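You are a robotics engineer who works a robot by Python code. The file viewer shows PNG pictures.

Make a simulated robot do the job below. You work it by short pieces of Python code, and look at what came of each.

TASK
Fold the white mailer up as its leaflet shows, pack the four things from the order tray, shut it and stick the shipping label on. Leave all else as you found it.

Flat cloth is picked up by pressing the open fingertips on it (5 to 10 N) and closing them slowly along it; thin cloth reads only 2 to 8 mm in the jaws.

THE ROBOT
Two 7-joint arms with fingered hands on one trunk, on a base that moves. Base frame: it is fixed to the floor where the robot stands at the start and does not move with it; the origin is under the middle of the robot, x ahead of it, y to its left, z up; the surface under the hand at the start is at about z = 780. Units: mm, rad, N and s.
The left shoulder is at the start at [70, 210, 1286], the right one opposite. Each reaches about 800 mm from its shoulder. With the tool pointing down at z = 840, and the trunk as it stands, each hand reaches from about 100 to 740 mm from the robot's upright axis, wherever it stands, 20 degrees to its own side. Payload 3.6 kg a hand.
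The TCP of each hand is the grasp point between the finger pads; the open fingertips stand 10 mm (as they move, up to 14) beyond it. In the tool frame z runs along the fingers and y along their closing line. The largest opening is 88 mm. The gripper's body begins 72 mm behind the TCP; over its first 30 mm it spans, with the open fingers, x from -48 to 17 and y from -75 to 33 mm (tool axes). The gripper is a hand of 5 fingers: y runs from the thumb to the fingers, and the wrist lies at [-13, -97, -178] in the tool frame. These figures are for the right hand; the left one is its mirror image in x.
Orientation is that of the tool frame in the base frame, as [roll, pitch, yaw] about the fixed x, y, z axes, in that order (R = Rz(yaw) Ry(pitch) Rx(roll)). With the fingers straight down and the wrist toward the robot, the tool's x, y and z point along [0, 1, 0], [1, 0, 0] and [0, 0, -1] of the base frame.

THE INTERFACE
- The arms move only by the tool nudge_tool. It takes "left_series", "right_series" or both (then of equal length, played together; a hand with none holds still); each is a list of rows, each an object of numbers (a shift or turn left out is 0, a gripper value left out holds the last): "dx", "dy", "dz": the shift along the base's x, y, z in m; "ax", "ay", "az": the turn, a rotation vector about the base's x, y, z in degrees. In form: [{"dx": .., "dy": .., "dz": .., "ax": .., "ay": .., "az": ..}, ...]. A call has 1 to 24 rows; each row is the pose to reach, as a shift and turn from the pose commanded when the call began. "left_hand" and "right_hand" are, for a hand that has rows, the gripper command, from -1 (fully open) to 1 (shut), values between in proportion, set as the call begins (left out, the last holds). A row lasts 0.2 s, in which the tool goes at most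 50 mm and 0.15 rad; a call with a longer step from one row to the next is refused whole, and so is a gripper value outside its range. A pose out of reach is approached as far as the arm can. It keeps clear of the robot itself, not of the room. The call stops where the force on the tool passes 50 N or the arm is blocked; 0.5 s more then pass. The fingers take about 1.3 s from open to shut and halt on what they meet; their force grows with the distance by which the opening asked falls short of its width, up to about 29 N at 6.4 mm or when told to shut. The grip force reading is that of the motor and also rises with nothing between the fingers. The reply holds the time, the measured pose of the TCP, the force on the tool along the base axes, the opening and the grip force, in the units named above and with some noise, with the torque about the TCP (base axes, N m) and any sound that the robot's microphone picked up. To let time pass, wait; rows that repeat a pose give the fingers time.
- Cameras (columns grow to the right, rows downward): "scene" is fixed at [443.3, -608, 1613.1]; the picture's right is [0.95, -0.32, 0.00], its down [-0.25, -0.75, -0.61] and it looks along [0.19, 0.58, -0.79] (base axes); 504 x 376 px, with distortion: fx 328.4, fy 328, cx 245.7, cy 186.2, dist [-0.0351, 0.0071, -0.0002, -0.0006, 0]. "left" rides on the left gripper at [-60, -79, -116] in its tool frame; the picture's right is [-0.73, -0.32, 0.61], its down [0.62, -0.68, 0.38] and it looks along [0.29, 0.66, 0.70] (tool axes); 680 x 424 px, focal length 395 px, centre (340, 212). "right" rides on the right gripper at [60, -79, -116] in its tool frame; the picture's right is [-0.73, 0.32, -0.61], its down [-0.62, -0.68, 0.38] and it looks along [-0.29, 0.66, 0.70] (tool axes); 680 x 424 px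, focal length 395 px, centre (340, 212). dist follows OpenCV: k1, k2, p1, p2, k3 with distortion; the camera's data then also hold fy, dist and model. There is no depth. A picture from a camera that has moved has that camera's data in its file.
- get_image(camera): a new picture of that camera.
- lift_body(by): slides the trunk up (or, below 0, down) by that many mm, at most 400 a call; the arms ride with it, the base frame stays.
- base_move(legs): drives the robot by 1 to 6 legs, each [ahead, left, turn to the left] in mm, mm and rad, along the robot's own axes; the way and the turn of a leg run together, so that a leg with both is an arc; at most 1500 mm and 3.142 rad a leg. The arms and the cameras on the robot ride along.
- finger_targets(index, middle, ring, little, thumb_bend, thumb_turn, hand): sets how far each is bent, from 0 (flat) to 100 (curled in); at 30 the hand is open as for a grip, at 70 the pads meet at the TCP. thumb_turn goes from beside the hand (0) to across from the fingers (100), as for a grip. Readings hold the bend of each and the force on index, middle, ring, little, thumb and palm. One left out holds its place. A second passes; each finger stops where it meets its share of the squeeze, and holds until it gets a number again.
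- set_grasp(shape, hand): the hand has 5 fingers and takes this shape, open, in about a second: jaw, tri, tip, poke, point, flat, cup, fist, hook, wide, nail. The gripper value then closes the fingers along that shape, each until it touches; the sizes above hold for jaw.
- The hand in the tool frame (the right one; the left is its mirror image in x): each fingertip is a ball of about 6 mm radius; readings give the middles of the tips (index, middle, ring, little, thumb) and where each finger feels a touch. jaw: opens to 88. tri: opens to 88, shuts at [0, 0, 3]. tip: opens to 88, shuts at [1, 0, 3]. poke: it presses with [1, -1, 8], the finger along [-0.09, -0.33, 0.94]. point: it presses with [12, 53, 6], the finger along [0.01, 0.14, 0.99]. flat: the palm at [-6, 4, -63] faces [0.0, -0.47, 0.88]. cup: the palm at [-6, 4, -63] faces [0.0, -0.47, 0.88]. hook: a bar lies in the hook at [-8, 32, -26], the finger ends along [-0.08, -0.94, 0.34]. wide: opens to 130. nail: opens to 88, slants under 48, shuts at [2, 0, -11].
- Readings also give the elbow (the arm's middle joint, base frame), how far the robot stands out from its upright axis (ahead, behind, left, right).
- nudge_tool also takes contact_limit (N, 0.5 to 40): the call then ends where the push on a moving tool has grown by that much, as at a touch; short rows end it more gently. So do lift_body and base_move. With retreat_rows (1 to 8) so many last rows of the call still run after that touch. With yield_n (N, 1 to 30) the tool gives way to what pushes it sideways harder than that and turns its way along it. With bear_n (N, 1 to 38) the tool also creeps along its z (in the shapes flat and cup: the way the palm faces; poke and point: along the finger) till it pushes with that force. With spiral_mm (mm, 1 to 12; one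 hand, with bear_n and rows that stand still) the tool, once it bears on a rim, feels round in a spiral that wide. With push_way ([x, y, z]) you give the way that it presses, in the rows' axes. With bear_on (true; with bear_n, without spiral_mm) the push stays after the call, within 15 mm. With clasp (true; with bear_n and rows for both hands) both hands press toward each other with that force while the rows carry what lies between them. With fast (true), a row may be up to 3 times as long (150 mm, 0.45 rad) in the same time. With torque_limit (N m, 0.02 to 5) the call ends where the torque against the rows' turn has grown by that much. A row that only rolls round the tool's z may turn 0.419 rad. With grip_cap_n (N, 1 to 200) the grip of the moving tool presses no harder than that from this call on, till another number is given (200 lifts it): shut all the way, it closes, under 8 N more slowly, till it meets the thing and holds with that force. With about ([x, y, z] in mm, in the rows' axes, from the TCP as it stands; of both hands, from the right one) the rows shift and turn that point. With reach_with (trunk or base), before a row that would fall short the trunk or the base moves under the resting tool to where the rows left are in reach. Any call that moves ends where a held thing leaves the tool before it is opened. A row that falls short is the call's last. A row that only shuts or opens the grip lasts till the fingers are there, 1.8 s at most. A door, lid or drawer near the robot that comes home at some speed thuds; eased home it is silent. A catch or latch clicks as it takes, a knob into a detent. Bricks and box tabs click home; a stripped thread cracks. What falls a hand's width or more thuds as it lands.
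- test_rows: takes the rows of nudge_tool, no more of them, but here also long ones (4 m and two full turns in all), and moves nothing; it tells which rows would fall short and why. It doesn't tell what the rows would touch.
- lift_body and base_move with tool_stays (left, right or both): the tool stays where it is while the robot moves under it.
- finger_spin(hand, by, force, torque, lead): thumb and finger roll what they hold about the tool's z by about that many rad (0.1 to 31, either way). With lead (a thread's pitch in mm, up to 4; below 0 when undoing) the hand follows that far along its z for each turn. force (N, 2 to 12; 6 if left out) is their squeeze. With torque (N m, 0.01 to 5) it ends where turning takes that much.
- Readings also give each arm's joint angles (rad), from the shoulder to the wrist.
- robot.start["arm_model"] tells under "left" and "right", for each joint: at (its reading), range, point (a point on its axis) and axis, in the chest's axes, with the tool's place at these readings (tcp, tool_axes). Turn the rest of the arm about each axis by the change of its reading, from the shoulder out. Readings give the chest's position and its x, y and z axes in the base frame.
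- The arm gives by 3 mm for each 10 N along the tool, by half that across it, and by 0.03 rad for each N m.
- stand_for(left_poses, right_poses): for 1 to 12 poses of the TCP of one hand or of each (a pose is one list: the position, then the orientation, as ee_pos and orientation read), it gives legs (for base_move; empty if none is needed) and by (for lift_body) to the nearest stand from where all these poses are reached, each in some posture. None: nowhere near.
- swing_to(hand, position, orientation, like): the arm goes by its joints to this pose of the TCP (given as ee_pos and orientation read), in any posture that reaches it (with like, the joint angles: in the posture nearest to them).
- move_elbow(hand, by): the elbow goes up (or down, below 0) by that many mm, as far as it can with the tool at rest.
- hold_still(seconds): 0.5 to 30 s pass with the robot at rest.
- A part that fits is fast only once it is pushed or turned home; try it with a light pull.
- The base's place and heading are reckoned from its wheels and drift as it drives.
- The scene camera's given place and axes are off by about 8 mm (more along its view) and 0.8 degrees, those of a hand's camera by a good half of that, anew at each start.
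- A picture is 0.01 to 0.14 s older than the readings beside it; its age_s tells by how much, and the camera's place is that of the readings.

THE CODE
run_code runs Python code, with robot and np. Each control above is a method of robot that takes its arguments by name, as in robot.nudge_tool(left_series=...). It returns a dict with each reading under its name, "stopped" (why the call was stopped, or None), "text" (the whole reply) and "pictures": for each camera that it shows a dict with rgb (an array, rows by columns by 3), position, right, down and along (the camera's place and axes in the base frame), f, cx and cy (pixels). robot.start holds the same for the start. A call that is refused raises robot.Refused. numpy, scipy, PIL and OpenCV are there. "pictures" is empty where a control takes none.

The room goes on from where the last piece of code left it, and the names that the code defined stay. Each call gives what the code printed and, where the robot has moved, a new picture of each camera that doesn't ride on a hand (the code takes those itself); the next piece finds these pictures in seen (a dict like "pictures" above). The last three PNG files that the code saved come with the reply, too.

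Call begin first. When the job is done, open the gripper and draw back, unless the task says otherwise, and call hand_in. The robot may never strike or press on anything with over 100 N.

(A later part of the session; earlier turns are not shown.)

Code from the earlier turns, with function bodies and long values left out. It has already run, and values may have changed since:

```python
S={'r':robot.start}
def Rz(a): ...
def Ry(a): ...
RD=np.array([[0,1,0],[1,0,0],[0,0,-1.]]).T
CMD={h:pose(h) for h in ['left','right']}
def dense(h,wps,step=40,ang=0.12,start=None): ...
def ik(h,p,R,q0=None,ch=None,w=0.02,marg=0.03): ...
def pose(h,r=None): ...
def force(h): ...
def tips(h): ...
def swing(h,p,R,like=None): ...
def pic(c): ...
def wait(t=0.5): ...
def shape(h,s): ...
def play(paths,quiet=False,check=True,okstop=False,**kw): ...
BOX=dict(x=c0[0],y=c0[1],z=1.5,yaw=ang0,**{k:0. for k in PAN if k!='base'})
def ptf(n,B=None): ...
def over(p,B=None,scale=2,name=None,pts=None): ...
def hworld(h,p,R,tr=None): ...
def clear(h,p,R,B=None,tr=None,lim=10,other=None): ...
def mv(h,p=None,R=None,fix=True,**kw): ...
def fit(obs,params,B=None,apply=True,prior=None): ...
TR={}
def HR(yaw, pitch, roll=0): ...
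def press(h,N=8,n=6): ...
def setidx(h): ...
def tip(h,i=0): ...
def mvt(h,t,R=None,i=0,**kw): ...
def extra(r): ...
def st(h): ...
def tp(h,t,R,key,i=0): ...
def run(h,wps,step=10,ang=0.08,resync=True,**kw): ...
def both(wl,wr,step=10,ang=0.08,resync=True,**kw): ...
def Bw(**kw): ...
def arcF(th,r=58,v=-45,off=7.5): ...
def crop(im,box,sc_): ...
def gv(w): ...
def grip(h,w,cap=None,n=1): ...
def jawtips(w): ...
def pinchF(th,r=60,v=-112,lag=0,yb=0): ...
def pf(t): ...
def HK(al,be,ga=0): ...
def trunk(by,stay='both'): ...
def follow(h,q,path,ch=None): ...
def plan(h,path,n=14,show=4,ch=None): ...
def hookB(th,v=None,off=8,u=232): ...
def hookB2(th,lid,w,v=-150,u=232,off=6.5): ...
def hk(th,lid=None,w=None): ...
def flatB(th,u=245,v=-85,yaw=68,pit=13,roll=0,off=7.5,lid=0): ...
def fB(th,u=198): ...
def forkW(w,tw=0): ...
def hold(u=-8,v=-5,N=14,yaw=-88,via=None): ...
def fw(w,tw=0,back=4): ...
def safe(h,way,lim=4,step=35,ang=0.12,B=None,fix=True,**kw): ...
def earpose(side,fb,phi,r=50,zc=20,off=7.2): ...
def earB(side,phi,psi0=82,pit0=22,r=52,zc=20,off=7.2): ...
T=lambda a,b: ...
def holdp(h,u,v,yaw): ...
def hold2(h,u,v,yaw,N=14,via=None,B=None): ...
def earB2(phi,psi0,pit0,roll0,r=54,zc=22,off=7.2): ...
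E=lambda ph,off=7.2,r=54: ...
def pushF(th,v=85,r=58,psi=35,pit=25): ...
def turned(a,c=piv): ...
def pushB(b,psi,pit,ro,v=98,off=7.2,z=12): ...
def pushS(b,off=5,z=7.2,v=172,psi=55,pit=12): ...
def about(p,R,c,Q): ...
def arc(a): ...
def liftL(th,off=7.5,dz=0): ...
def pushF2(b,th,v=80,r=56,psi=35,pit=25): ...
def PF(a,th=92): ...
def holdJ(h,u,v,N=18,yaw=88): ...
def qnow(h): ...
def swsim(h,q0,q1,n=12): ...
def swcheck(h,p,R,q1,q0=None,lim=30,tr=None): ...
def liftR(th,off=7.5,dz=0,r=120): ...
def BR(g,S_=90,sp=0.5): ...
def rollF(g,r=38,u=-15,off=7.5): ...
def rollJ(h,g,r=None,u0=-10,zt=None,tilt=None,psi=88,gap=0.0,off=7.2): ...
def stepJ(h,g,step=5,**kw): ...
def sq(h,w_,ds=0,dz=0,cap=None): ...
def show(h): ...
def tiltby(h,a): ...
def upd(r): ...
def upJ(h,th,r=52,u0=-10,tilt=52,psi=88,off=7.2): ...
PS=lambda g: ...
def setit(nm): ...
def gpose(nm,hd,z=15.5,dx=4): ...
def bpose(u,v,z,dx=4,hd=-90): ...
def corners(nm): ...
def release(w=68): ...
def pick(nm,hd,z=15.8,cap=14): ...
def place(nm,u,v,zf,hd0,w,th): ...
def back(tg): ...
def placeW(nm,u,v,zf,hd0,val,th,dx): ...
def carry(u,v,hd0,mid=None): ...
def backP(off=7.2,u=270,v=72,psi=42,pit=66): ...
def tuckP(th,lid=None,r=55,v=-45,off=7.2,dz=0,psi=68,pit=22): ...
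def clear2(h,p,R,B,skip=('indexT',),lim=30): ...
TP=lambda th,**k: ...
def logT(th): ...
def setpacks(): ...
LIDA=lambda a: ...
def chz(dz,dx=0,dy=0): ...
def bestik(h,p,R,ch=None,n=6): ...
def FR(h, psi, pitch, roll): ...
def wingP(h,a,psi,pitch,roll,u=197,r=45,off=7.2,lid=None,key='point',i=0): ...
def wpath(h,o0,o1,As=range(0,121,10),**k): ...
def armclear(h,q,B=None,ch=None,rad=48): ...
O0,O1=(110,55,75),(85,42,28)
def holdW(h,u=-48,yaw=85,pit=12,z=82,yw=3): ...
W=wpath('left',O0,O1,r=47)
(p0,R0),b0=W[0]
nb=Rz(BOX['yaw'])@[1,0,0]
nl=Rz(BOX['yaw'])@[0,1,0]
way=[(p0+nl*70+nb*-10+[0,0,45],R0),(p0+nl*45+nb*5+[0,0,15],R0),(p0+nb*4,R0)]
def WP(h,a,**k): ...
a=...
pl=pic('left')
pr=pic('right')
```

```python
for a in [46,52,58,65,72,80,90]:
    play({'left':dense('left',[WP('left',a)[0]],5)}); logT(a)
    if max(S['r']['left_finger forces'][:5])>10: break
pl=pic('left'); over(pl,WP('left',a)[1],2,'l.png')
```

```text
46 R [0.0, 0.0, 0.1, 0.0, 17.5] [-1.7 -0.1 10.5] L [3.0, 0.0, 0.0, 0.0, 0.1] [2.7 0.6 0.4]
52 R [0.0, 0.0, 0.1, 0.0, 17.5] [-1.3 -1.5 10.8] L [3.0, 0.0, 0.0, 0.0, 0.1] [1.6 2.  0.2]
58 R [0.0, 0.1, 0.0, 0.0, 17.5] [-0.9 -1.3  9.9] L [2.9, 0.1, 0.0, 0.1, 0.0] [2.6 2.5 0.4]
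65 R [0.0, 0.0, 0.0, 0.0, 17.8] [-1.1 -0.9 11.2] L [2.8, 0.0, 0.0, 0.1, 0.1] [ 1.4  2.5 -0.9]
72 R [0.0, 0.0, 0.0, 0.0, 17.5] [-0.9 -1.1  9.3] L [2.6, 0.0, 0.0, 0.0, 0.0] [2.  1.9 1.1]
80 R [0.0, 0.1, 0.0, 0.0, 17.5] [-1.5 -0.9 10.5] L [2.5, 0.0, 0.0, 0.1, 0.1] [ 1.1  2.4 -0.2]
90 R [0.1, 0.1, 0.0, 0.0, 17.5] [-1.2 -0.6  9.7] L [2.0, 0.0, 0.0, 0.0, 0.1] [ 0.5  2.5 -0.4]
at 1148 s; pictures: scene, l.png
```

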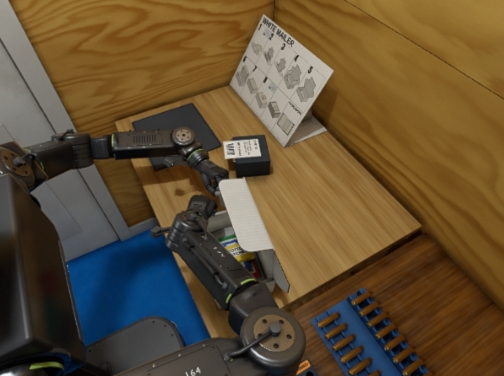

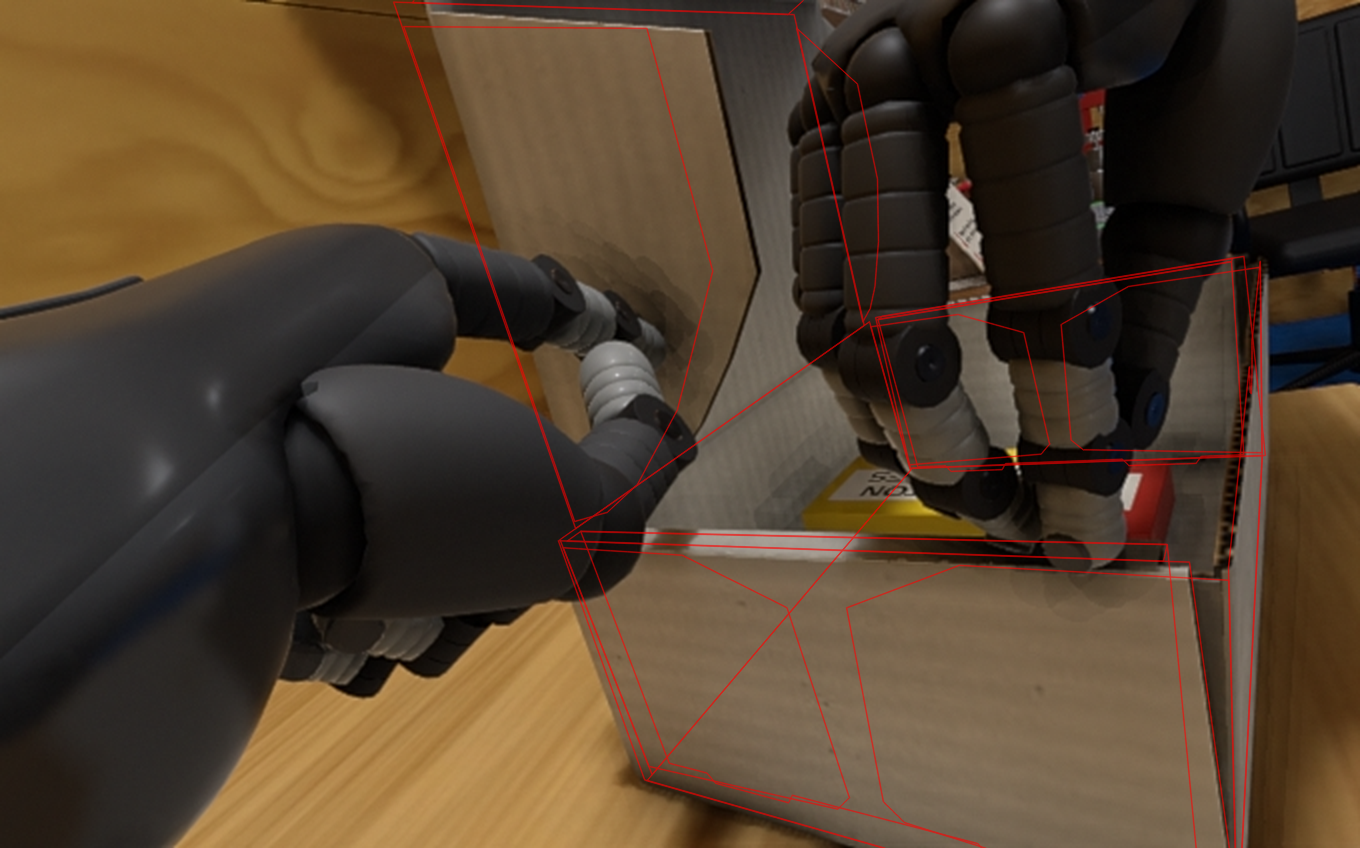

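```python
BOX['wL']=88; BOX['lid']=6
fit([(pl,2,[('wL',259.5,171,(708,31)),('wL',211.5,171,(759,270)),('wL',284,103,(436,14))])],['lid','wL'])
Rw,tw=ptf('wL'); loc=Rw.T@(tip('left')-tw); print(loc)
lid0=BOX['lid']
def WP2(h,a,lid,u,r): return wingP(h,a,*[np.interp(a,[0,115],[x,y]) for x,y in zip(O0,O1)],lid=lid,u=u,r=r)
for a in [96,102,108,114,120]:
    w,b=WP2('left',a,np.interp(a,[90,120],[lid0,lid0-2]),loc[0],loc[1]-103+1)
    c=clear('right',*pose('right'),B=b,lim=5,other=hworld('left',*w,TR['point']))
    play({'left':dense('left',[w],5)}); logT(a); print('   ',c.get('other'),clear2('left',*w,b))
pl=pic('left'); over(pl,b,2,'l.png')
```

```text
{'lid': 6.2, 'wL': 101.9} res [4.4 1.1 7.2]
[201.4 145.3 -16.1]
96 R [0.0, 0.0, 0.0, 0.1, 17.3] [-0.9 -0.7 10.2] L [2.0, 0.0, 0.0, 0.0, 0.1] [ 0.6  0.5 -0.6]
    None (8.8, 'wL', 'index2')
102 R [0.1, 0.0, 0.0, 0.0, 17.1] [-1.1 -0.4 10.3] L [2.0, 0.0, 0.0, 0.1, 0.0] [-0.   2.7 -0.6]
    ('ring1/thumb2', 19.9) (8.9, 'wL', 'index2')
108 R [0.1, 0.1, 0.0, 0.0, 17.1] [-0.  -1.3  9.6] L [1.7, 0.0, 0.0, 0.0, 0.0] [ 0.5  2.1 -0.3]
    ('ring1/thumb2', 18.1) (9.2, 'wL', 'index2')
114 R [0.0, 0.0, 0.1, 0.1, 17.3] [-0.9 -1.8 10.3] L [2.3, 0.0, 0.0, 0.0, 0.0] [ 0.2  2.9 -0.4]
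    ('ring1/thumb2', 17.4) (8.9, 'wL', 'index2')
120 R [0.0, 0.0, 0.0, 0.0, 17.2] [ 0.1 -0.6  9.8] L [2.5, 0.1, 0.0, 0.1, 0.1] [ 0.2  2.8 -0.8]
    ('ring1/thumb2', 17.4) (8.7, 'wL', 'index2')
at 1153 s; pictures: scene, l.png
```

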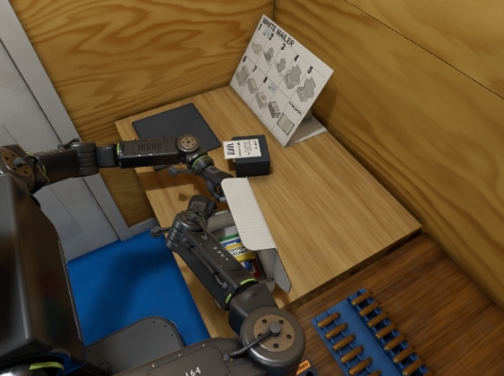

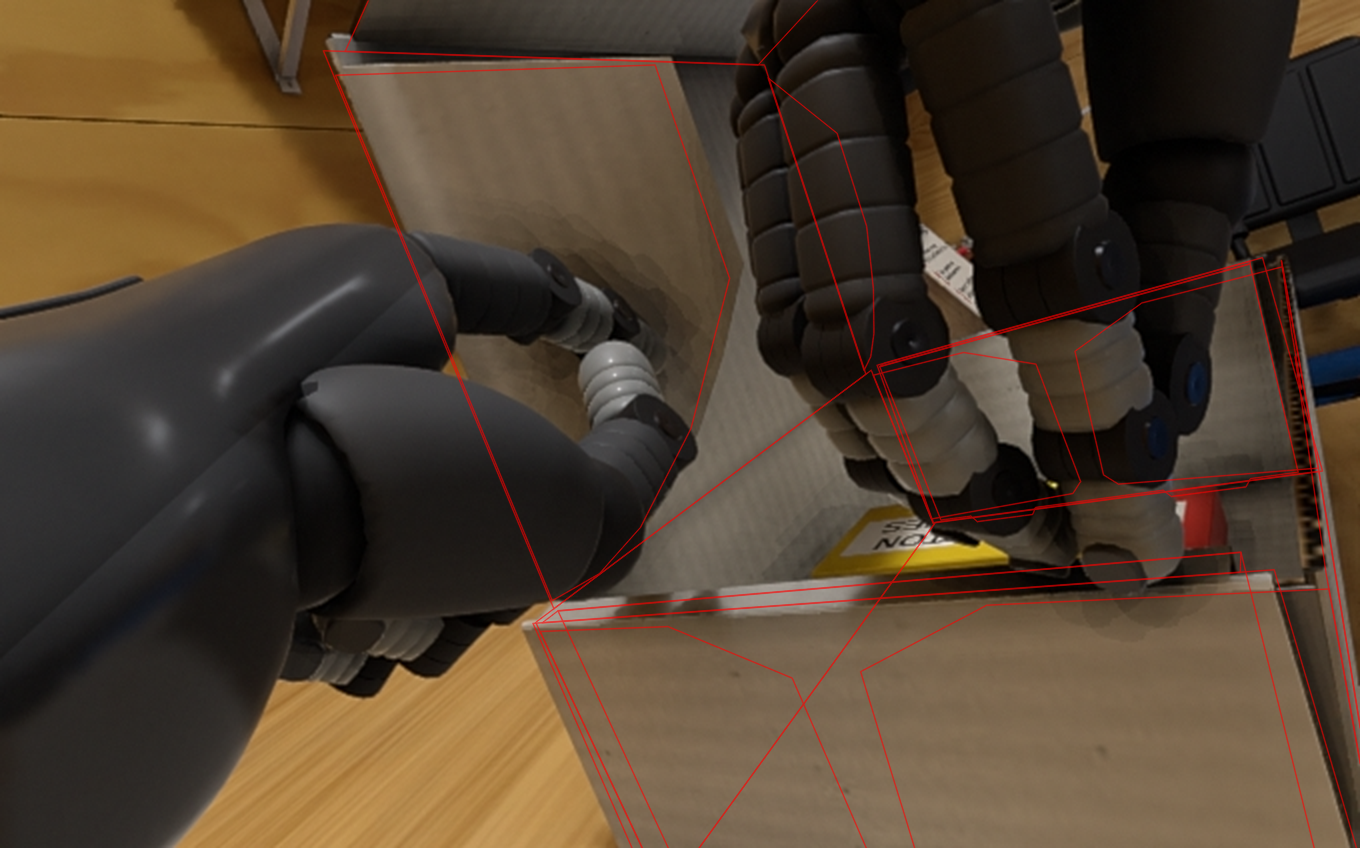

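```python
wait(2)
for a in [112,104,98,92,87,82,77]:
    w,b=WP2('left',a,lid0-2,loc[0],loc[1]-103+1)
    play({'left':dense('left',[w],5)}); Rl,tl=ptf('lid',b); print(a,S['r']['left_finger forces'][:5],(Rl.T@(tip('left')-tl)).round(1))
p,R=pose('left'); mv('left',p+nl*50+[0,0,20],R)
pl=pic('left'); over(pl,Bw(wL=87,lid=3),2,'l.png')
ps=pic('scene'); over(ps,Bw(wL=87,lid=3),3,'s.png')
```

```text
112 [1.5, 0.0, 0.0, 0.0, 0.0] [200.8  92.1  43.3]
104 [0.7, 0.0, 0.0, 0.0, 0.0] [201.3  99.5  43.9]
98 [0.8, 0.1, 0.1, 0.1, 0.0] [199.9 103.9  44.6]
92 [0.3, 0.0, 0.1, 0.0, 0.0] [200.3 107.5  43.8]
87 [0.1, 0.1, 0.0, 0.0, 0.1] [200.6 111.3  43.3]
82 [0.1, 0.0, 0.1, 0.0, 0.0] [200.4 113.7  41.9]
77 [0.0, 0.0, 0.0, 0.0, 0.0] [199.9 118.1  40.7]
left: pos [175.  360.3 118.2] err [-0.6 -1.2  0.2] 0.1deg F [-0.2 -0.7  0. ] w 0.0 ff [0.1, 0.0, 0.1, 0.1, 0.0, 0.0] elb [-130.  571.  233.]
at 1162 s; pictures: scene, l.png, s.png
```

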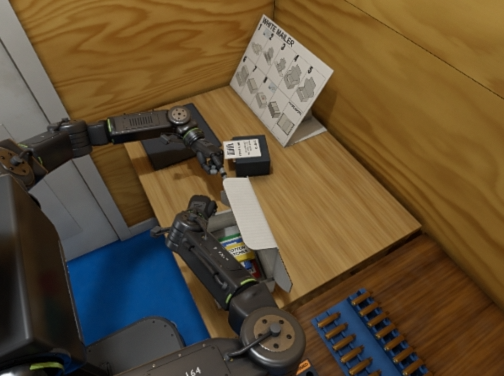

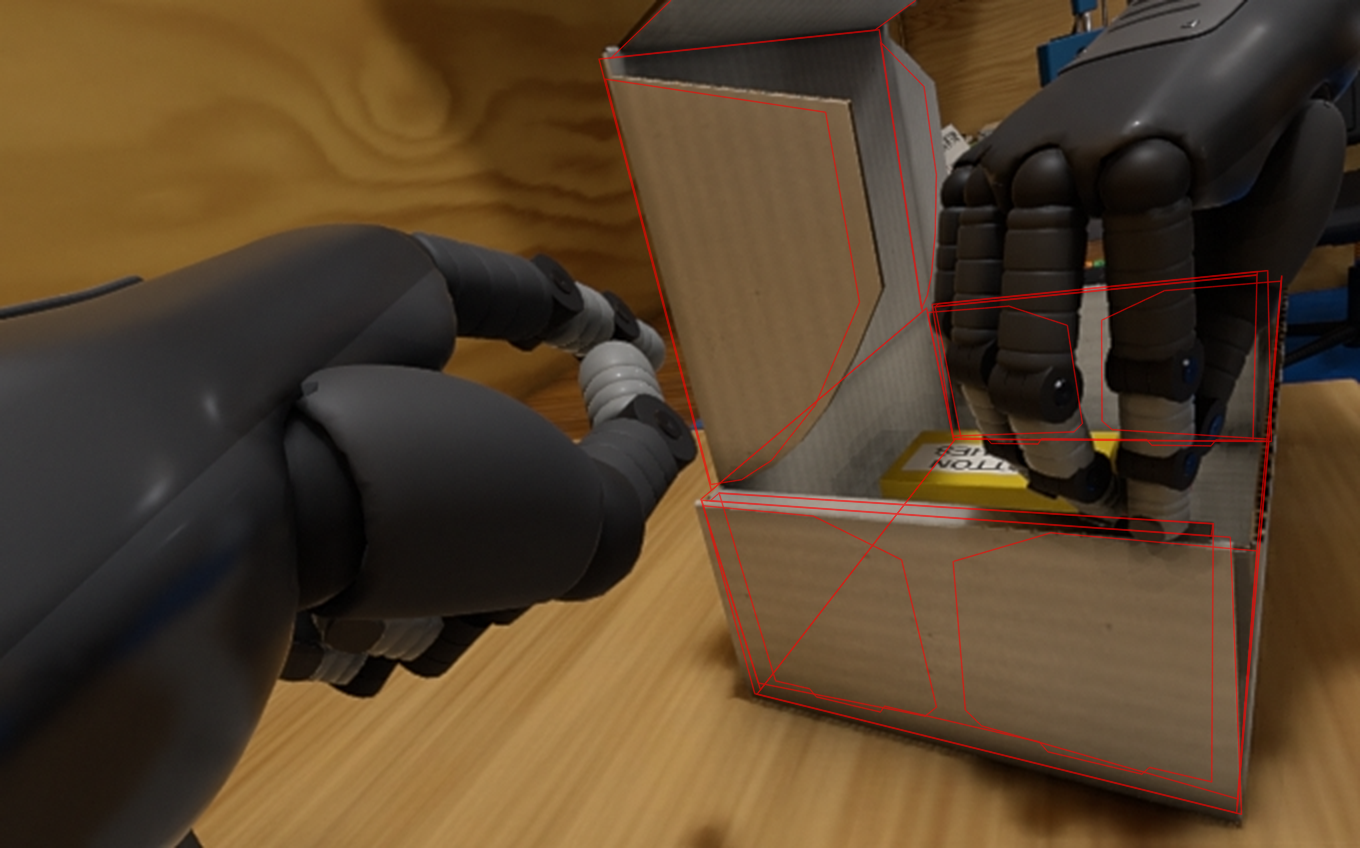

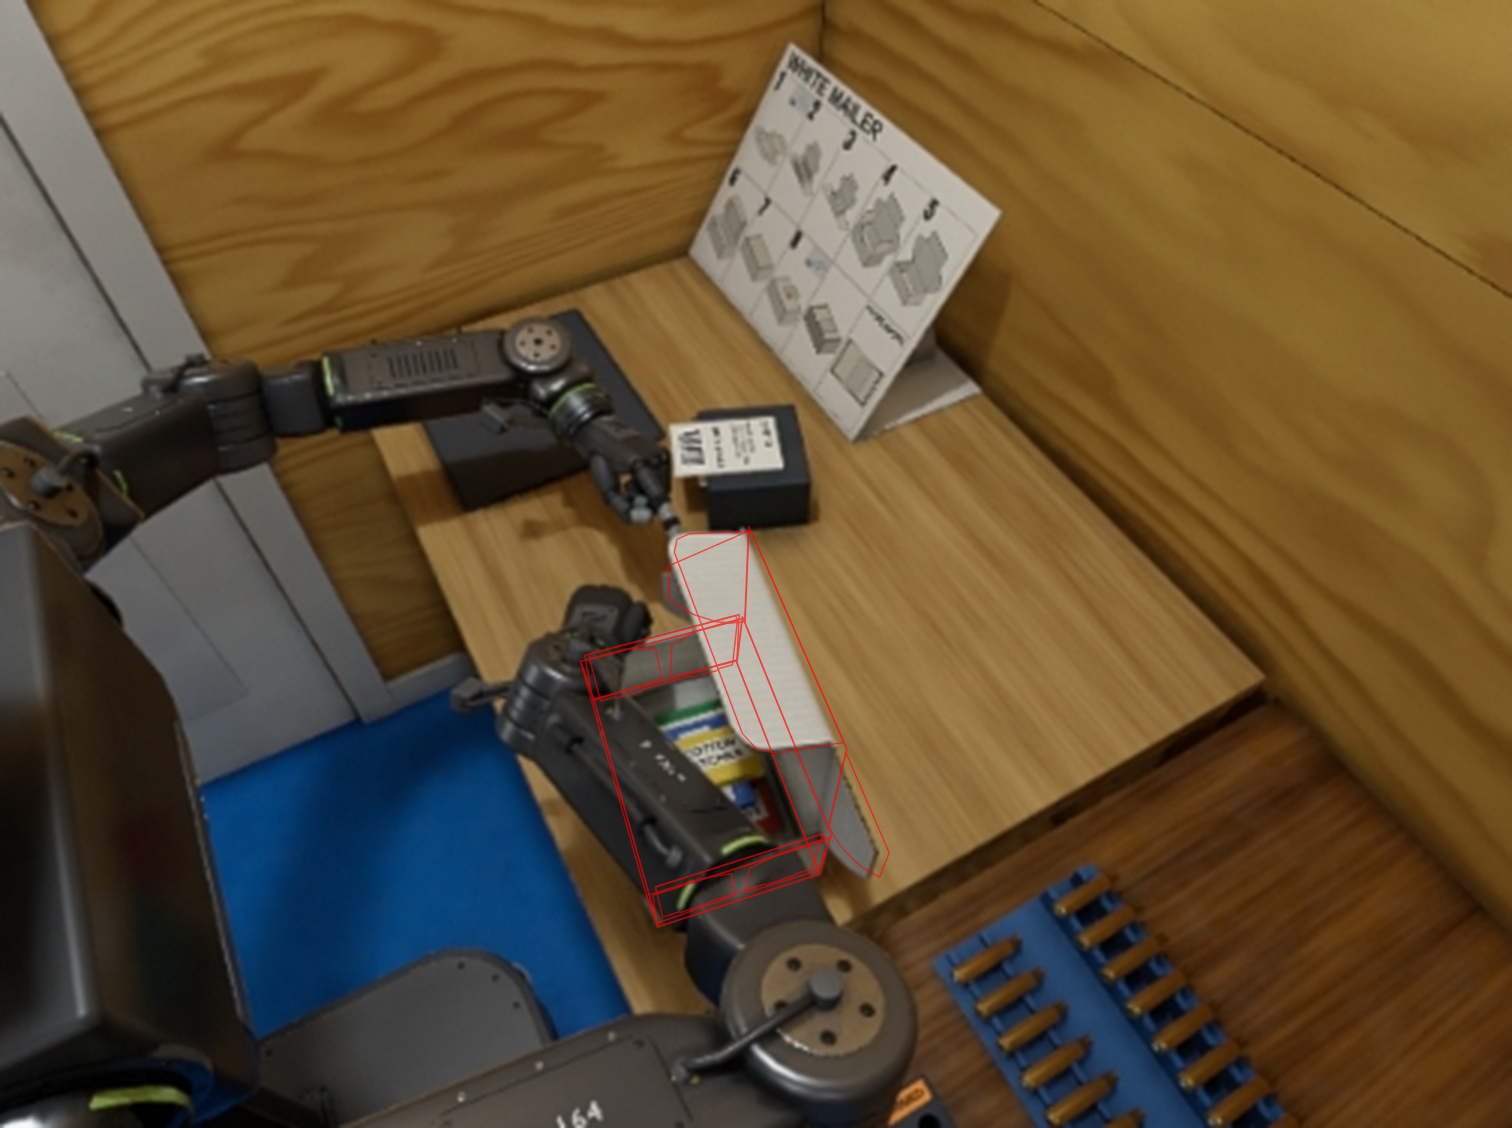

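```python
BOX['wL']=87; BOX['lid']=3.5
p,R=pose('right'); mv('right',p+[0,0,15],R,step=5,fix=False); mv('right',p+[-30,0,75],R,fix=False)
LIDA=lambda a: np.interp(a,[0,15,30,60,90,120],[3,10,13,11,7,5])
W=wpath('right',O0,O1,r=47)
print([clear2('right',*w,b) for w,b in W][::3])
oR=plan('right',[w for w,b in W],n=10,show=3)
for yaw in (50,65):
    hp=holdW('left',yaw=yaw,pit=14,yw=2.5)
    print([{k:v for k,v in clear('left',*hp,B=b,tr=TR['shut'],lim=25,other=hworld('right',*w,TR['point'])).items() if k in('other','wL','wR','tuck','lid')} for w,b in W[1::2]])
    oL=plan('left',[(hp[0]+[-10,0,70],hp[1]),hp],n=8,show=2); print([armclear('left',o[2],B=Bw(lid=13)) for o in oL[:2]])
```

```text
right: pos [ 98.8 286.  102.8] err [ 1.   1.6 -3.4] 0.3deg F [-0.1  0.5 -0.1] w 0.0 ff [0.0, 0.0, 0.1, 0.0, 0.0, 0.0] elb [  52. -120.  319.]
right: pos [ 71.2 285.8 166.6] err [3.3 1.4 0.4] 0.4deg F [ 0.6 -0.1  0.4] w 0.0 ff [0.0, 0.0, 0.1, 0.0, 0.0, 0.0] elb [  57. -117.  354.]
[(11.9, 'wR', 'index1'), (16.4, 'wR', 'index2'), (29.2, 'wR', 'index2'), (25.7, 'SR', 'middleT'), (-0.1, 'PR', 'middleT')]
0.43 [0.6, 1.2, -1.0, 2.0, 1.4, -0.5, 0.4] [0.1, 0.8, -0.6, 2.0, 2.0, -0.3, -0.9] [-151. -357.  284.]
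0.43 [0.5, 1.1, -0.9, 2.0, 1.4, -0.6, 0.4] [0.1, 0.8, -0.5, 2.0, 1.9, -0.4, -0.9] [-157. -353.  270.]
0.43 [0.4, 1.1, -0.7, 2.0, 1.4, -0.6, 0.4] [0.0, 0.8, -0.5, 2.0, 1.9, -0.4, -0.9] [-163. -347.  253.]
[{}, {}, {}, {'wR': ('ring1', 24.8), 'other': ('middle1/thumb2', 34.6)}, {'wR': ('little1', 16.7), 'other': ('middle1/thumb2', 21.5)}, {'other': ('middle1/thumb2', 15.3)}]
0.31 [1.2, 0.6, -1.5, 2.3, 0.6, -1.0, 0.8] [1.1, 0.6, -1.6, 2.2, 0.4, -0.9, 0.8] [ 12. 481. 293.]
0.31 [1.1, 0.6, -1.5, 2.3, 0.6, -1.0, 0.8] [1.0, 0.6, -1.5, 2.2, 0.5, -0.9, 0.7] [  5. 479. 274.]
[{}, {}]
[{}, {}, {}, {'wR': ('little1', 23.1), 'other': ('middle1/thumb2', 34.4)}, {'wR': ('little1', 14.1), 'other': ('ring1/thumb2', 21.9)}, {'wR': ('palm', 23.4), 'other': ('ring1/thumb2', 13.1)}]
0.39 [1.0, 0.6, -1.2, 2.2, 1.0, -1.0, 0.2] [0.8, 0.6, -1.3, 2.1, 0.9, -0.8, 0.1] [-15. 483. 242.]
0.39 [1.4, 0.6, -1.7, 2.2, 0.9, -0.6, 0.6] [1.3, 0.6, -1.8, 2.1, 0.8, -0.5, 0.5] [ 20. 491. 347.]
[{}, {}]
at 1164 s; pictures: scene
```

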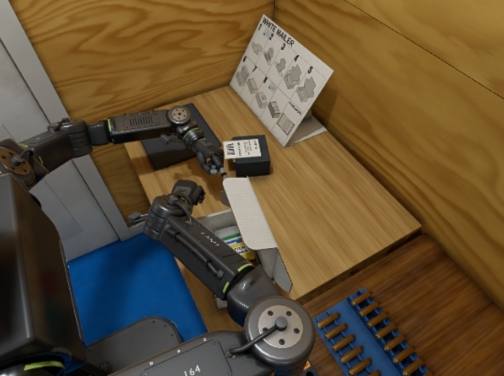

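```python
(p0,R0),b0=W[0]; nb=Rz(BOX['yaw'])@[1,0,0]; nl=Rz(BOX['yaw'])@[0,1,0]
p,R=pose('right')
way=[(np.array([50,150,180.]),R),(np.array([60,0,180.]),R),(p0-nl*90-nb*50+[0,0,60],R0)]
m,Q=follow('right',qnow('right'),dense('right',way,30,0.2,start=pose('right'))); print(m,Q[-1].round(1))
safe('right',way,lim=10,fix=False); print(qnow('right').round(1))
shape('right','point')
m,Q=follow('right',qnow('right'),[(p0-nl*45+nb*5+[0,0,15],R0)]+[w for w,b in W]); print(m,Q[-1].round(1))
pr=pic('right'); over(pr,None,2,'r.png')
```

```text
-1 [ 1.7  1.  -2.   2.5  0.6 -0.7  1. ]
Traceback (most recent call last):
  File "code225", line 5, in <module>
    safe('right',way,lim=10,fix=False); print(qnow('right').round(1))
    ~~~~^^^^^^^^^^^^^^^^^^^^^^^^^^^^^^
  File "code89", line 7, in safe
    r=play({h:dense(h,way,step,ang)},**kw)
  File "code23", line 15, in play
    if 'fall short' in t: raise Short(t.split('\nleft fingertips')[0].split('\nright fingertips')[0])
                          ^^^^^^^^^^^^^^^^^^^^^^^^^^^^^^^^^^^^^^^^^^^^^^^^^^^^^^^^^^^^^^^^^^^^^^^^^^^
Short: right hand would fall short: row 8 (row 8: joint 4 at its end (1 is at the shoulder); short by 30.0 mm and 0.0 rad; another posture of the arm reaches the last pose; with reach_with the robot looks for a place from which the rows are in reach)
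at 1164 s; pictures: scene
```

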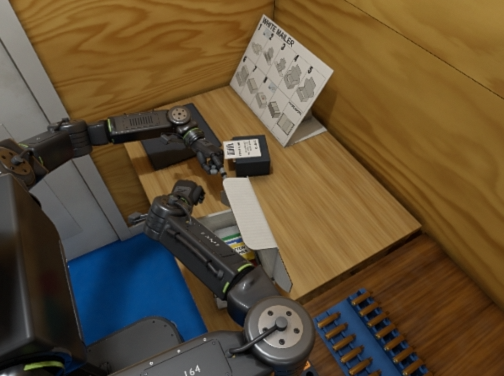

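```python
Ra=Rz(BOX['yaw']+80)@Ry(-35)@RD; Rb_=FR('right',90,45,20)
way=[(np.array([65,160,165.]),Ra),(np.array([75,0,170.]),Rb_),(p0-nl*90-nb*50+[0,0,50],R0)]
m,Q=follow('right',qnow('right'),dense('right',way,30,0.2,start=pose('right'))); print(m,Q[-1].round(1))
if m>0.05:
    print([armclear('right',q) for q in Q][::2])
    safe('right',way,lim=10,fix=False); print(qnow('right').round(1))
    shape('right','point')
    m,Q=follow('right',qnow('right'),[(p0-nl*45+nb*5+[0,0,15],R0)]+[w for w,b in W]); print(m,Q[-1].round(1))
    pr=pic('right'); over(pr,None,2,'r.png')
```

```text
0.03000000000000025 [ 0.5  1.6 -0.9  2.2 -1.   0.4  3. ]
at 1164 s; pictures: none, as the robot has not moved
```

```python
w2=[(np.array([65,160,165.]),Ra),(np.array([85,-20,170.]),Rb_)]
m,Q=follow('right',qnow('right'),dense('right',w2,30,0.2,start=pose('right'))); print(m,[q.round(1).tolist() for q in Q[::3]],Q[-1].round(1))
pa=(p0-nl*90-nb*40+[0,0,50],R0)
qa=ik('right',*pa,oR[0][1],w=0.005); print(qa[0].round(1),qa[1:3])
swcheck('right',*pa,qa[0],q0=Q[-1])
```

```text
0.2198847222292435 [[1.4, 0.3, -1.7, 2.1, 0.5, -0.9, 1.2], [1.3, 0.7, -1.8, 2.3, 0.2, -0.5, 1.1], [1.2, 1.0, -1.7, 2.3, 0.1, -0.1, 1.1], [1.2, 1.3, -1.7, 2.2, 0.1, 0.2, 1.1]] [ 1.1  1.4 -1.7  2.1  0.2  0.4  1.2]
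[ 0.6  1.6 -1.   2.2  2.1 -0.4 -0.1] (np.float64(0.0031462300384451107), np.float64(0.0015427709891910374))
    ([85.0, -20.0, 170.0], [-173.0, -380.0, 351.0], {})
    ([112.0, -37.0, 177.0], [-181.0, -382.0, 352.0], {})
    ([132.0, -58.0, 178.0], [-188.0, -384.0, 353.0], {})
    ([143.0, -78.0, 173.0], [-196.0, -386.0, 356.0], {})
    ([144.0, -96.0, 166.0], [-203.0, -387.0, 360.0], {})
    ([137.0, -109.0, 158.0], [-209.0, -388.0, 364.0], {})
    ([124.0, -115.0, 154.0], [-215.0, -389.0, 369.0], {})
    ([105.0, -114.0, 155.0], [-220.0, -390.0, 375.0], {})
    ([84.0, -108.0, 163.0], [-225.0, -391.0, 382.0], {})
at 1164 s; pictures: none, as the robot has not moved
```

```python
safe('right',w2,lim=10,fix=False); print(qnow('right').round(1))
shape('right','point')
swcheck('right',*pa,qa[0],lim=15)
swing('right',*pa,like=qa[0])
pr=pic('right'); over(pr,None,2,'r.png')
```

```text
right: pos [ 79.5 -21.7 168.9] err [-5.5 -1.7 -1.1] 0.2deg F [-0.2 -0.3 -0.3] w 0.0 ff [0.0, 0.0, 0.1, 0.1, 0.0, 0.0] elb [-180. -384.  350.]
[ 1.   1.4 -1.6  2.2  0.1  0.4  1.2]
    ([77.0, -20.0, 170.0], [-181.0, -383.0, 349.0], {})
    ([104.0, -38.0, 177.0], [-188.0, -385.0, 351.0], {})
    ([125.0, -59.0, 178.0], [-194.0, -386.0, 354.0], {})
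    ([136.0, -79.0, 173.0], [-201.0, -388.0, 357.0], {})
    ([139.0, -97.0, 166.0], [-207.0, -389.0, 361.0], {})
    ([133.0, -110.0, 159.0], [-212.0, -390.0, 366.0], {})
    ([120.0, -116.0, 155.0], [-218.0, -391.0, 371.0], {})
    ([102.0, -115.0, 156.0], [-222.0, -392.0, 376.0], {})
    ([82.0, -110.0, 165.0], [-227.0, -393.0, 383.0], {})
 None [1.005, 1.58, -1.375, 2.192, 2.039, -0.408, -0.087]
right: pos [  83.4 -108.5  162.6] err [-0.3 -0.4 -0.8] 0.3deg F [ 0.6 -0.1 -0.1] w 0.0 ff [0.0, 0.1, 0.0, 0.0, 0.1, 0.0] elb [-225. -396.  381.]
at 1172 s; pictures: scene, r.png
```

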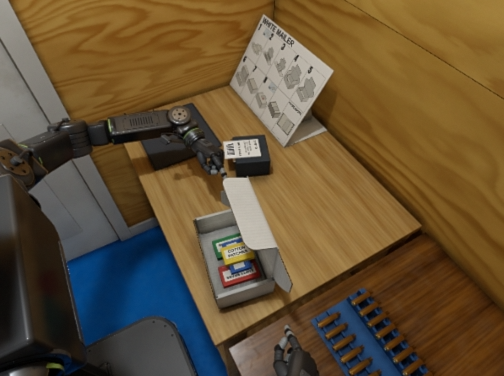

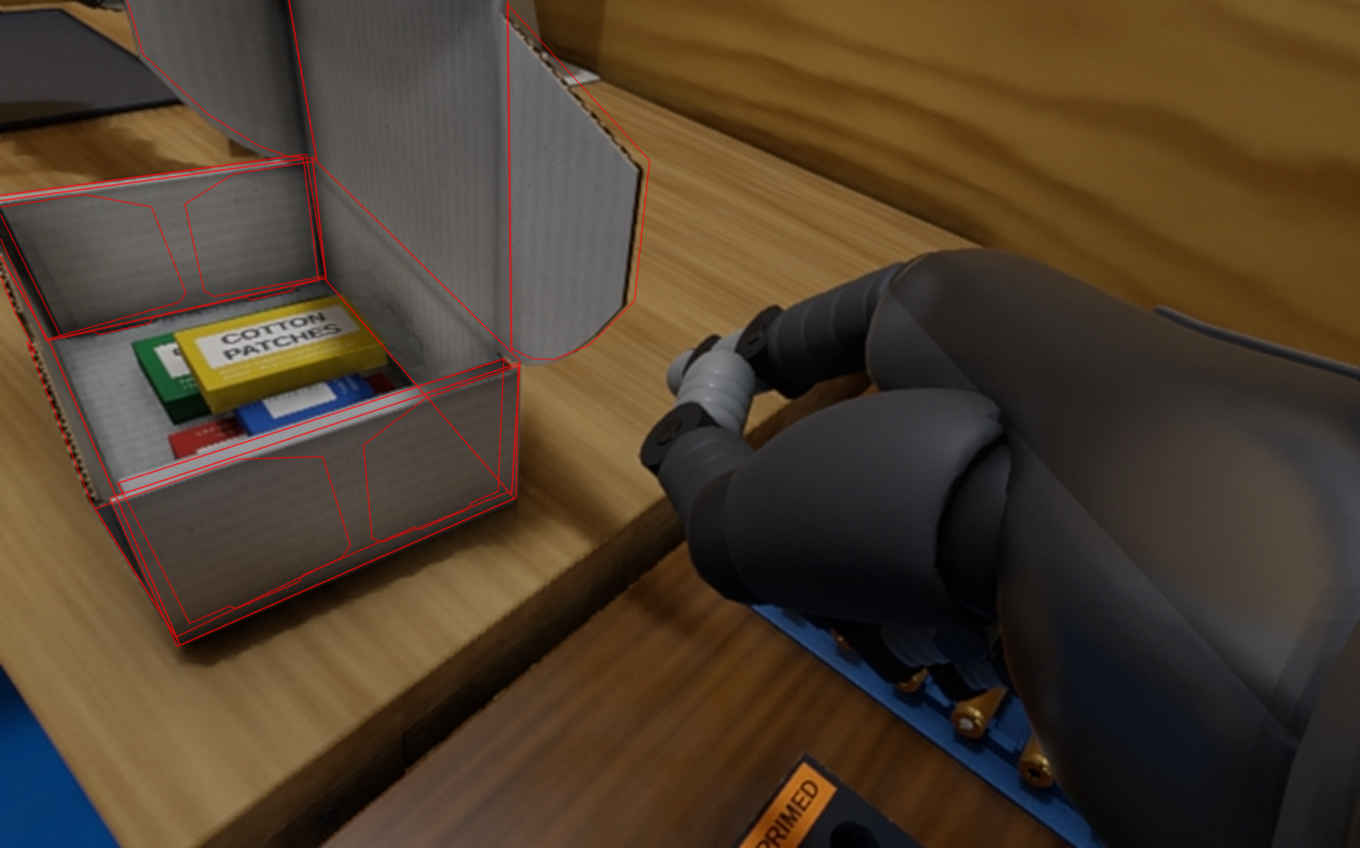

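```python
fit([(pr,2,[('wR',259.5,-171,(640,168)),('wR',211.5,-171,(628,305)),('wR',284,-103,(505,14))])],['lid','wR'])
hp=holdW('left',yaw=60,pit=14,yw=2.5); up=(hp[0]+[-10,0,70],hp[1])
p,R=pose('left')
Ra=Rz(BOX['yaw']-75)@Ry(-35)@RD
way=[(p+[-50,20,50],R),(np.array([60,260,170.]),Ra),(np.array([55,130,165.]),hp[1]),up]
m,Q=follow('left',qnow('left'),dense('left',way,30,0.2,start=pose('left'))+[hp]); print(m,[q.round(1).tolist() for q in Q[::4]],Q[-1].round(1))
print([armclear('left',q) for q in Q][::2])
```

```text
{'lid': 3.8, 'wR': -3.1} res [2.8 1.1 5.2]
0.1693690940467083 [[0.5, 1.0, -0.6, 1.5, 2.4, -1.2, -1.0], [0.3, 1.2, -0.4, 1.8, 2.4, -1.0, -1.1], [0.4, 1.1, -0.6, 2.2, 2.0, -0.8, -1.0], [0.6, 0.7, -0.9, 2.3, 1.0, -1.1, 0.0], [0.6, 0.5, -1.0, 2.1, 0.8, -1.0, 0.0]] [ 0.6  0.5 -1.   2.1  0.8 -1.   0. ]
[{}, {}, {}, {}, {}, {}, {}, {}, {}]
at 1172 s; pictures: none, as the robot has not moved
```

```python
safe('left',way[:1],lim=8,fix=False)
shape('left','jaw'); grip('left',0,cap=8)
safe('left',way[1:],lim=8); print(qnow('left').round(1))
mv('left',hp[0]+[0,0,12],hp[1]); show('left')
pr=pic('right'); over(pr,None,2,'r.png',pts=tips('left'))
pl=pic('left'); over(pl,None,2,'l.png')
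```

```text
left: pos [125.  382.2 168.2] err [0.5 2.5 0.3] 0.0deg F [ 0.5  0.  -0.6] w 0.0 ff [0.0, 0.0, 0.0, 0.0, 0.1, 0.0] elb [-180.  611.  282.]
   grip left 0.2 7.6 [0.1, 0.0, 0.1, 0.0, 0.0, 0.0] F [-0.   0.4  0. ] 
left: pos [ 46.6  64.  160.2] err [0. 0. 0.] 0.0deg F [ 0.9 -1.   0.2] w 0.2 ff [0.1, 0.0, 0.0, 0.0, 0.0, 0.1] elb [-39. 462. 195.]
[ 0.7  0.5 -1.   2.3  0.8 -1.2  0.2]
left: pos [ 55.7  64.3 101.7] err [0. 0. 0.] 0.0deg F [-0.5 -0.6 -0.3] w 0.2 ff [0.0, 0.0, 0.0, 0.0, 0.1, 0.1] elb [-66. 469. 179.]
0.2 8.0 ff [0.0, 0.0, 0.0, 0.0, 0.1, 0.1] F [-0.4 -0.7 -0.3] idx [ -57. -118.   97.] mid [ -47. -110.   97.] th [ -57. -109.   98.]
at 1185 s; pictures: scene, r.png, l.png
```

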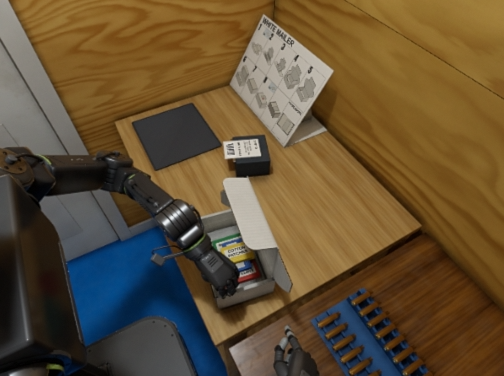

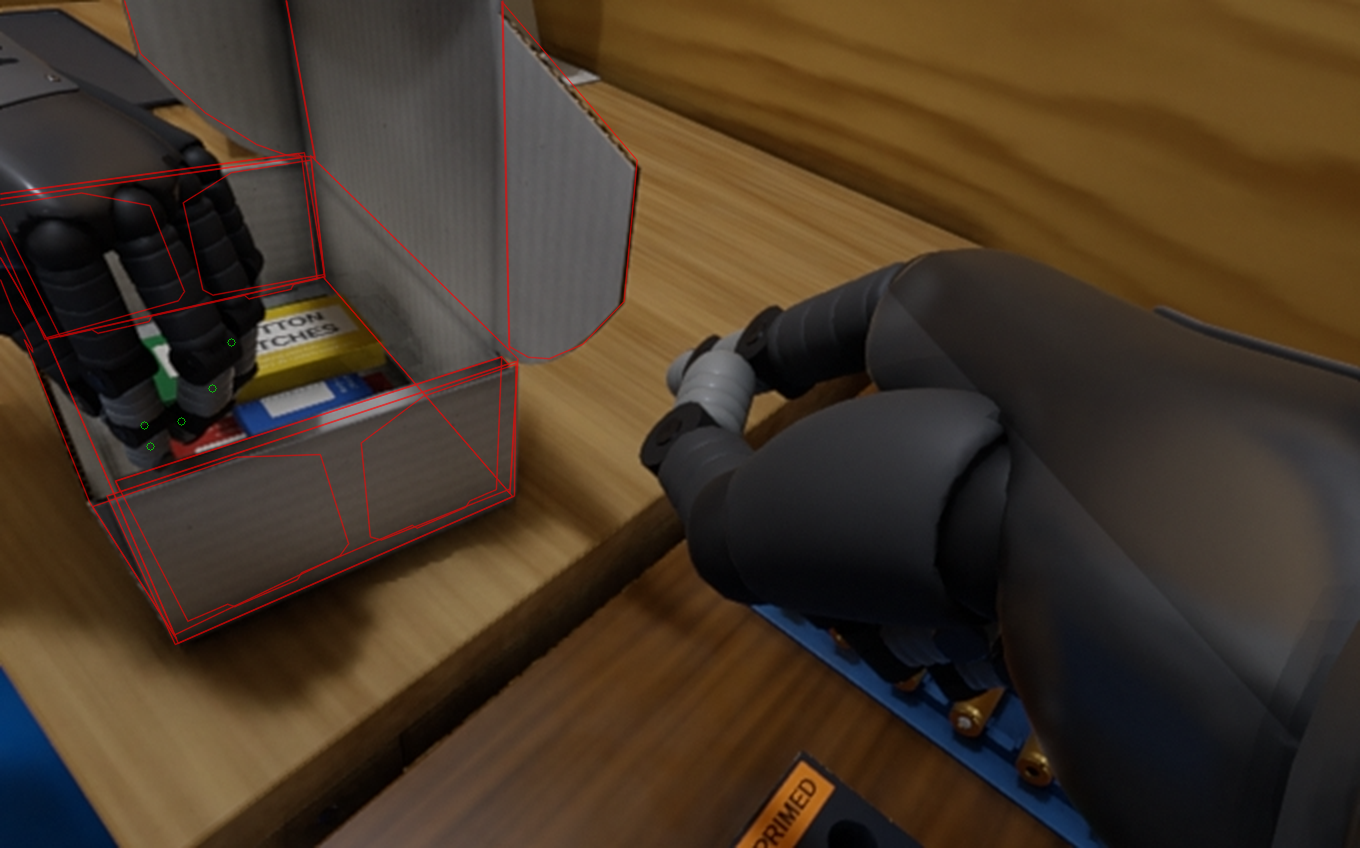

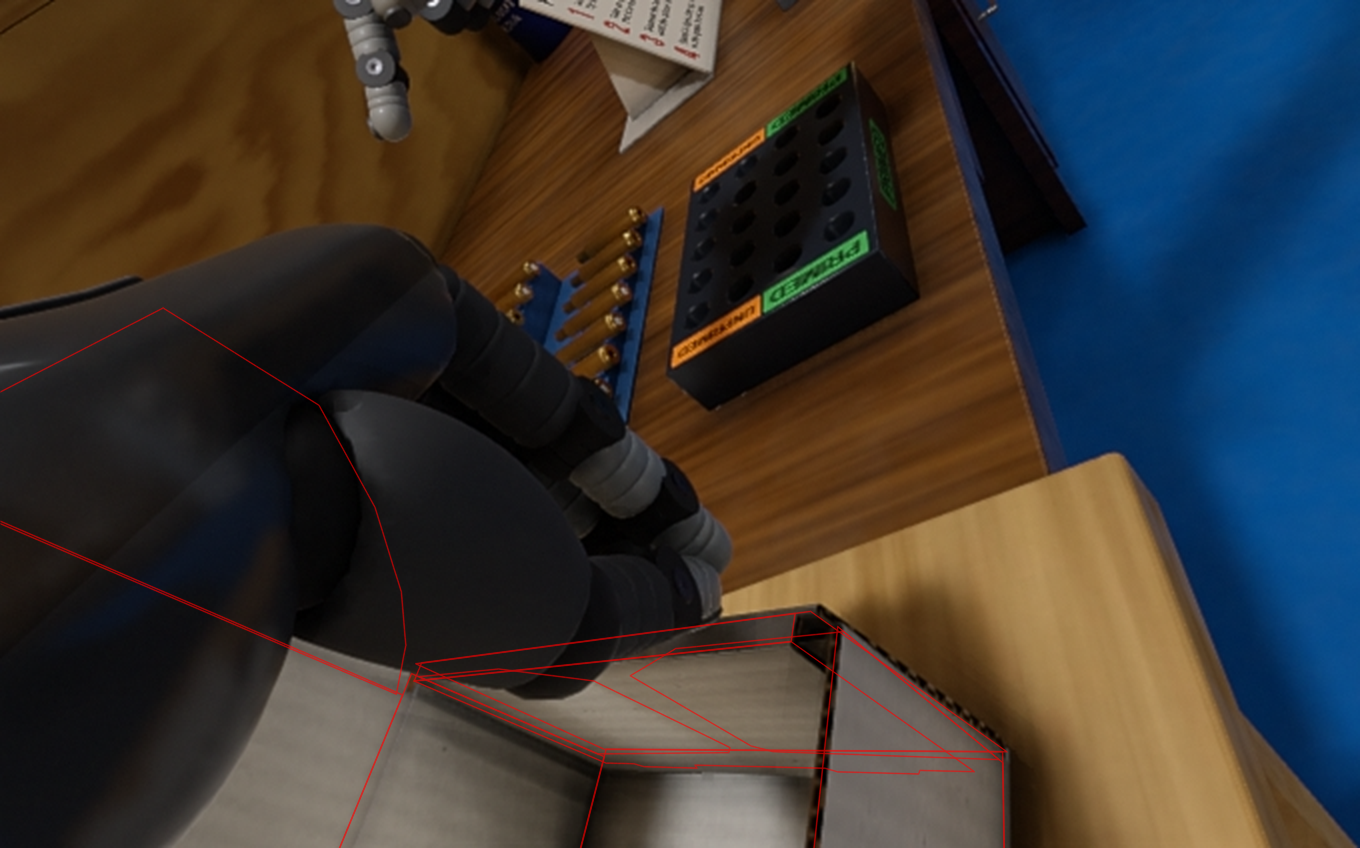

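```python
d=Rz(BOX['yaw'])@[2,-0.8,0]
mv('left',hp[0]+d+[0,0,4],hp[1],fix=False)
for z in (1,-1,-3,-4.5,-6):
    play({'left':[(hp[0]+d+[0,0,z],hp[1])]},check=False); show('left')
    if force('left')[2]>10: break
W=wpath('right',O0,O1,r=47); (p0,R0),b0=W[0]
print(clear('right',p0+nb*4,R0,lim=20))
safe('right',[(p0-nl*45+nb*5+[0,0,15],R0),(p0+nb*4,R0)],lim=1,step=20)
print(qnow('right').round(1))
pr=pic('right'); over(pr,None,2,'r.png')
```

```text
left: pos [58.8 64.2 94.5] err [0.5 0.7 0.7] 0.1deg F [ 0.9  0.1 -1.5] w 0.2 ff [0.0, 0.1, 0.0, 0.0, 0.1, 0.1] elb [-66. 470. 178.]
0.2 8.3 ff [0.1, 0.0, 0.0, 0.1, 0.0, 0.0] F [ 1.6 -0.4  1.3] idx [ -54. -117.   86.] mid [ -44. -109.   87.] th [ -54. -108.   88.] 
0.2 8.0 ff [0.1, 0.0, 0.1, 0.0, 13.1, 0.1] F [-0.   1.6  5. ] idx [ -55. -117.   86.] mid [ -44. -109.   87.] th [ -53. -110.   88.] 
0.2 8.2 ff [0.1, 0.1, 0.0, 0.1, 15.8, 0.0] F [-1.6  2.4  9.7] idx [ -56. -117.   86.] mid [ -44. -110.   87.] th [ -52. -110.   88.] 
0.2 8.0 ff [0.0, 0.0, 0.1, 0.0, 16.9, 0.0] F [-2.4  2.  11.5] idx [ -58. -119.   86.] mid [ -45. -110.   87.] th [ -54. -110.   89.] 
{'wR': ('indexT', -0.8)}
PATH hits [(9, {'wR': ('indexT', -0.9)}), (10, {'wR': ('indexT', -0.8)})]
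Traceback (most recent call last):
  File "code231", line 8, in <module>
    safe('right',[(p0-nl*45+nb*5+[0,0,15],R0),(p0+nb*4,R0)],lim=1,step=20)
    ~~~~^^^^^^^^^^^^^^^^^^^^^^^^^^^^^^^^^^^^^^^^^^^^^^^^^^^^^^^^^^^^^^^^^^
  File "code89", line 6, in safe
    if bad: print('PATH hits',bad[:6]); raise Stop('path')
                                        ^^^^^^^^^^^^^^^^^^
Stop: path
at 1188 s; pictures: scene
```

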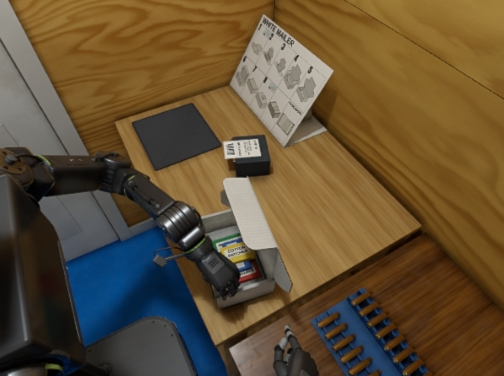

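```python
safe('right',[(p0-nl*45+nb*8+[0,0,15],R0),(p0+nb*7.5,R0)],lim=0,step=20)
print(qnow('right').round(1)); logT('start')
CMD['right']=pose('right')
for a in [0,5,10,16,22,28,34,40]:
    play({'right':dense('right',[WP('right',a,r=46)[0]],5)}); logT(a)
    if max(S['r']['right_finger forces'][:5])>10: break
pr=pic('right'); over(pr,WP('right',a)[1],2,'r.png')
```

```text
right: pos [146.7 -27.7 112.4] err [-0.5  0.9 -1. ] 0.1deg F [-0.3  0.4  0.5] w 0.0 ff [0.0, 0.1, 0.0, 0.0, 0.1, 0.0] elb [-131. -361.  322.]
[ 1.   1.2 -1.4  2.   1.5 -0.4  0.4]
start R [0.0, 0.1, 0.0, 0.0, 0.1] [-0.3  0.4  0.5] L [0.0, 0.0, 0.0, 0.0, 15.5] [0.8 1.2 9.7]
0 R [0.2, 0.0, 0.0, 0.0, 0.0] [0.8 0.6 0. ] L [0.0, 0.0, 0.0, 0.0, 15.6] [-0.6  1.3 11.1]
5 R [0.4, 0.0, 0.0, 0.0, 0.0] [0.9 0.  0.2] L [0.0, 0.0, 0.1, 0.0, 15.5] [-0.   1.6 10.9]
10 R [0.8, 0.1, 0.0, 0.1, 0.1] [0.9 0.  0.3] L [0.0, 0.0, 0.0, 0.0, 15.4] [-0.4  1.  10.8]
16 R [1.0, 0.1, 0.0, 0.0, 0.1] [ 1.1 -0.9  1.3] L [0.0, 0.0, 0.0, 0.0, 15.5] [-1.3  0.6 10.3]
22 R [1.3, 0.0, 0.1, 0.0, 0.1] [1.4 0.3 0.6] L [0.0, 0.0, 0.0, 0.0, 15.4] [ 0.1  2.2 10.3]
28 R [1.7, 0.0, 0.1, 0.1, 0.0] [ 2.  -0.7  0.5] L [0.1, 0.1, 0.0, 0.0, 15.5] [-0.3  1.  10.2]
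34 R [1.9, 0.0, 0.0, 0.0, 0.0] [ 1.7 -0.1  1.2] L [0.0, 0.0, 0.1, 0.0, 15.5] [-0.4  1.1 10.7]
40 R [2.1, 0.0, 0.0, 0.1, 0.0] [ 1.1 -1.7  1.3] L [0.0, 0.0, 0.0, 0.0, 15.6] [-0.3  2.5 10.4]
at 1198 s; pictures: scene, r.png
```

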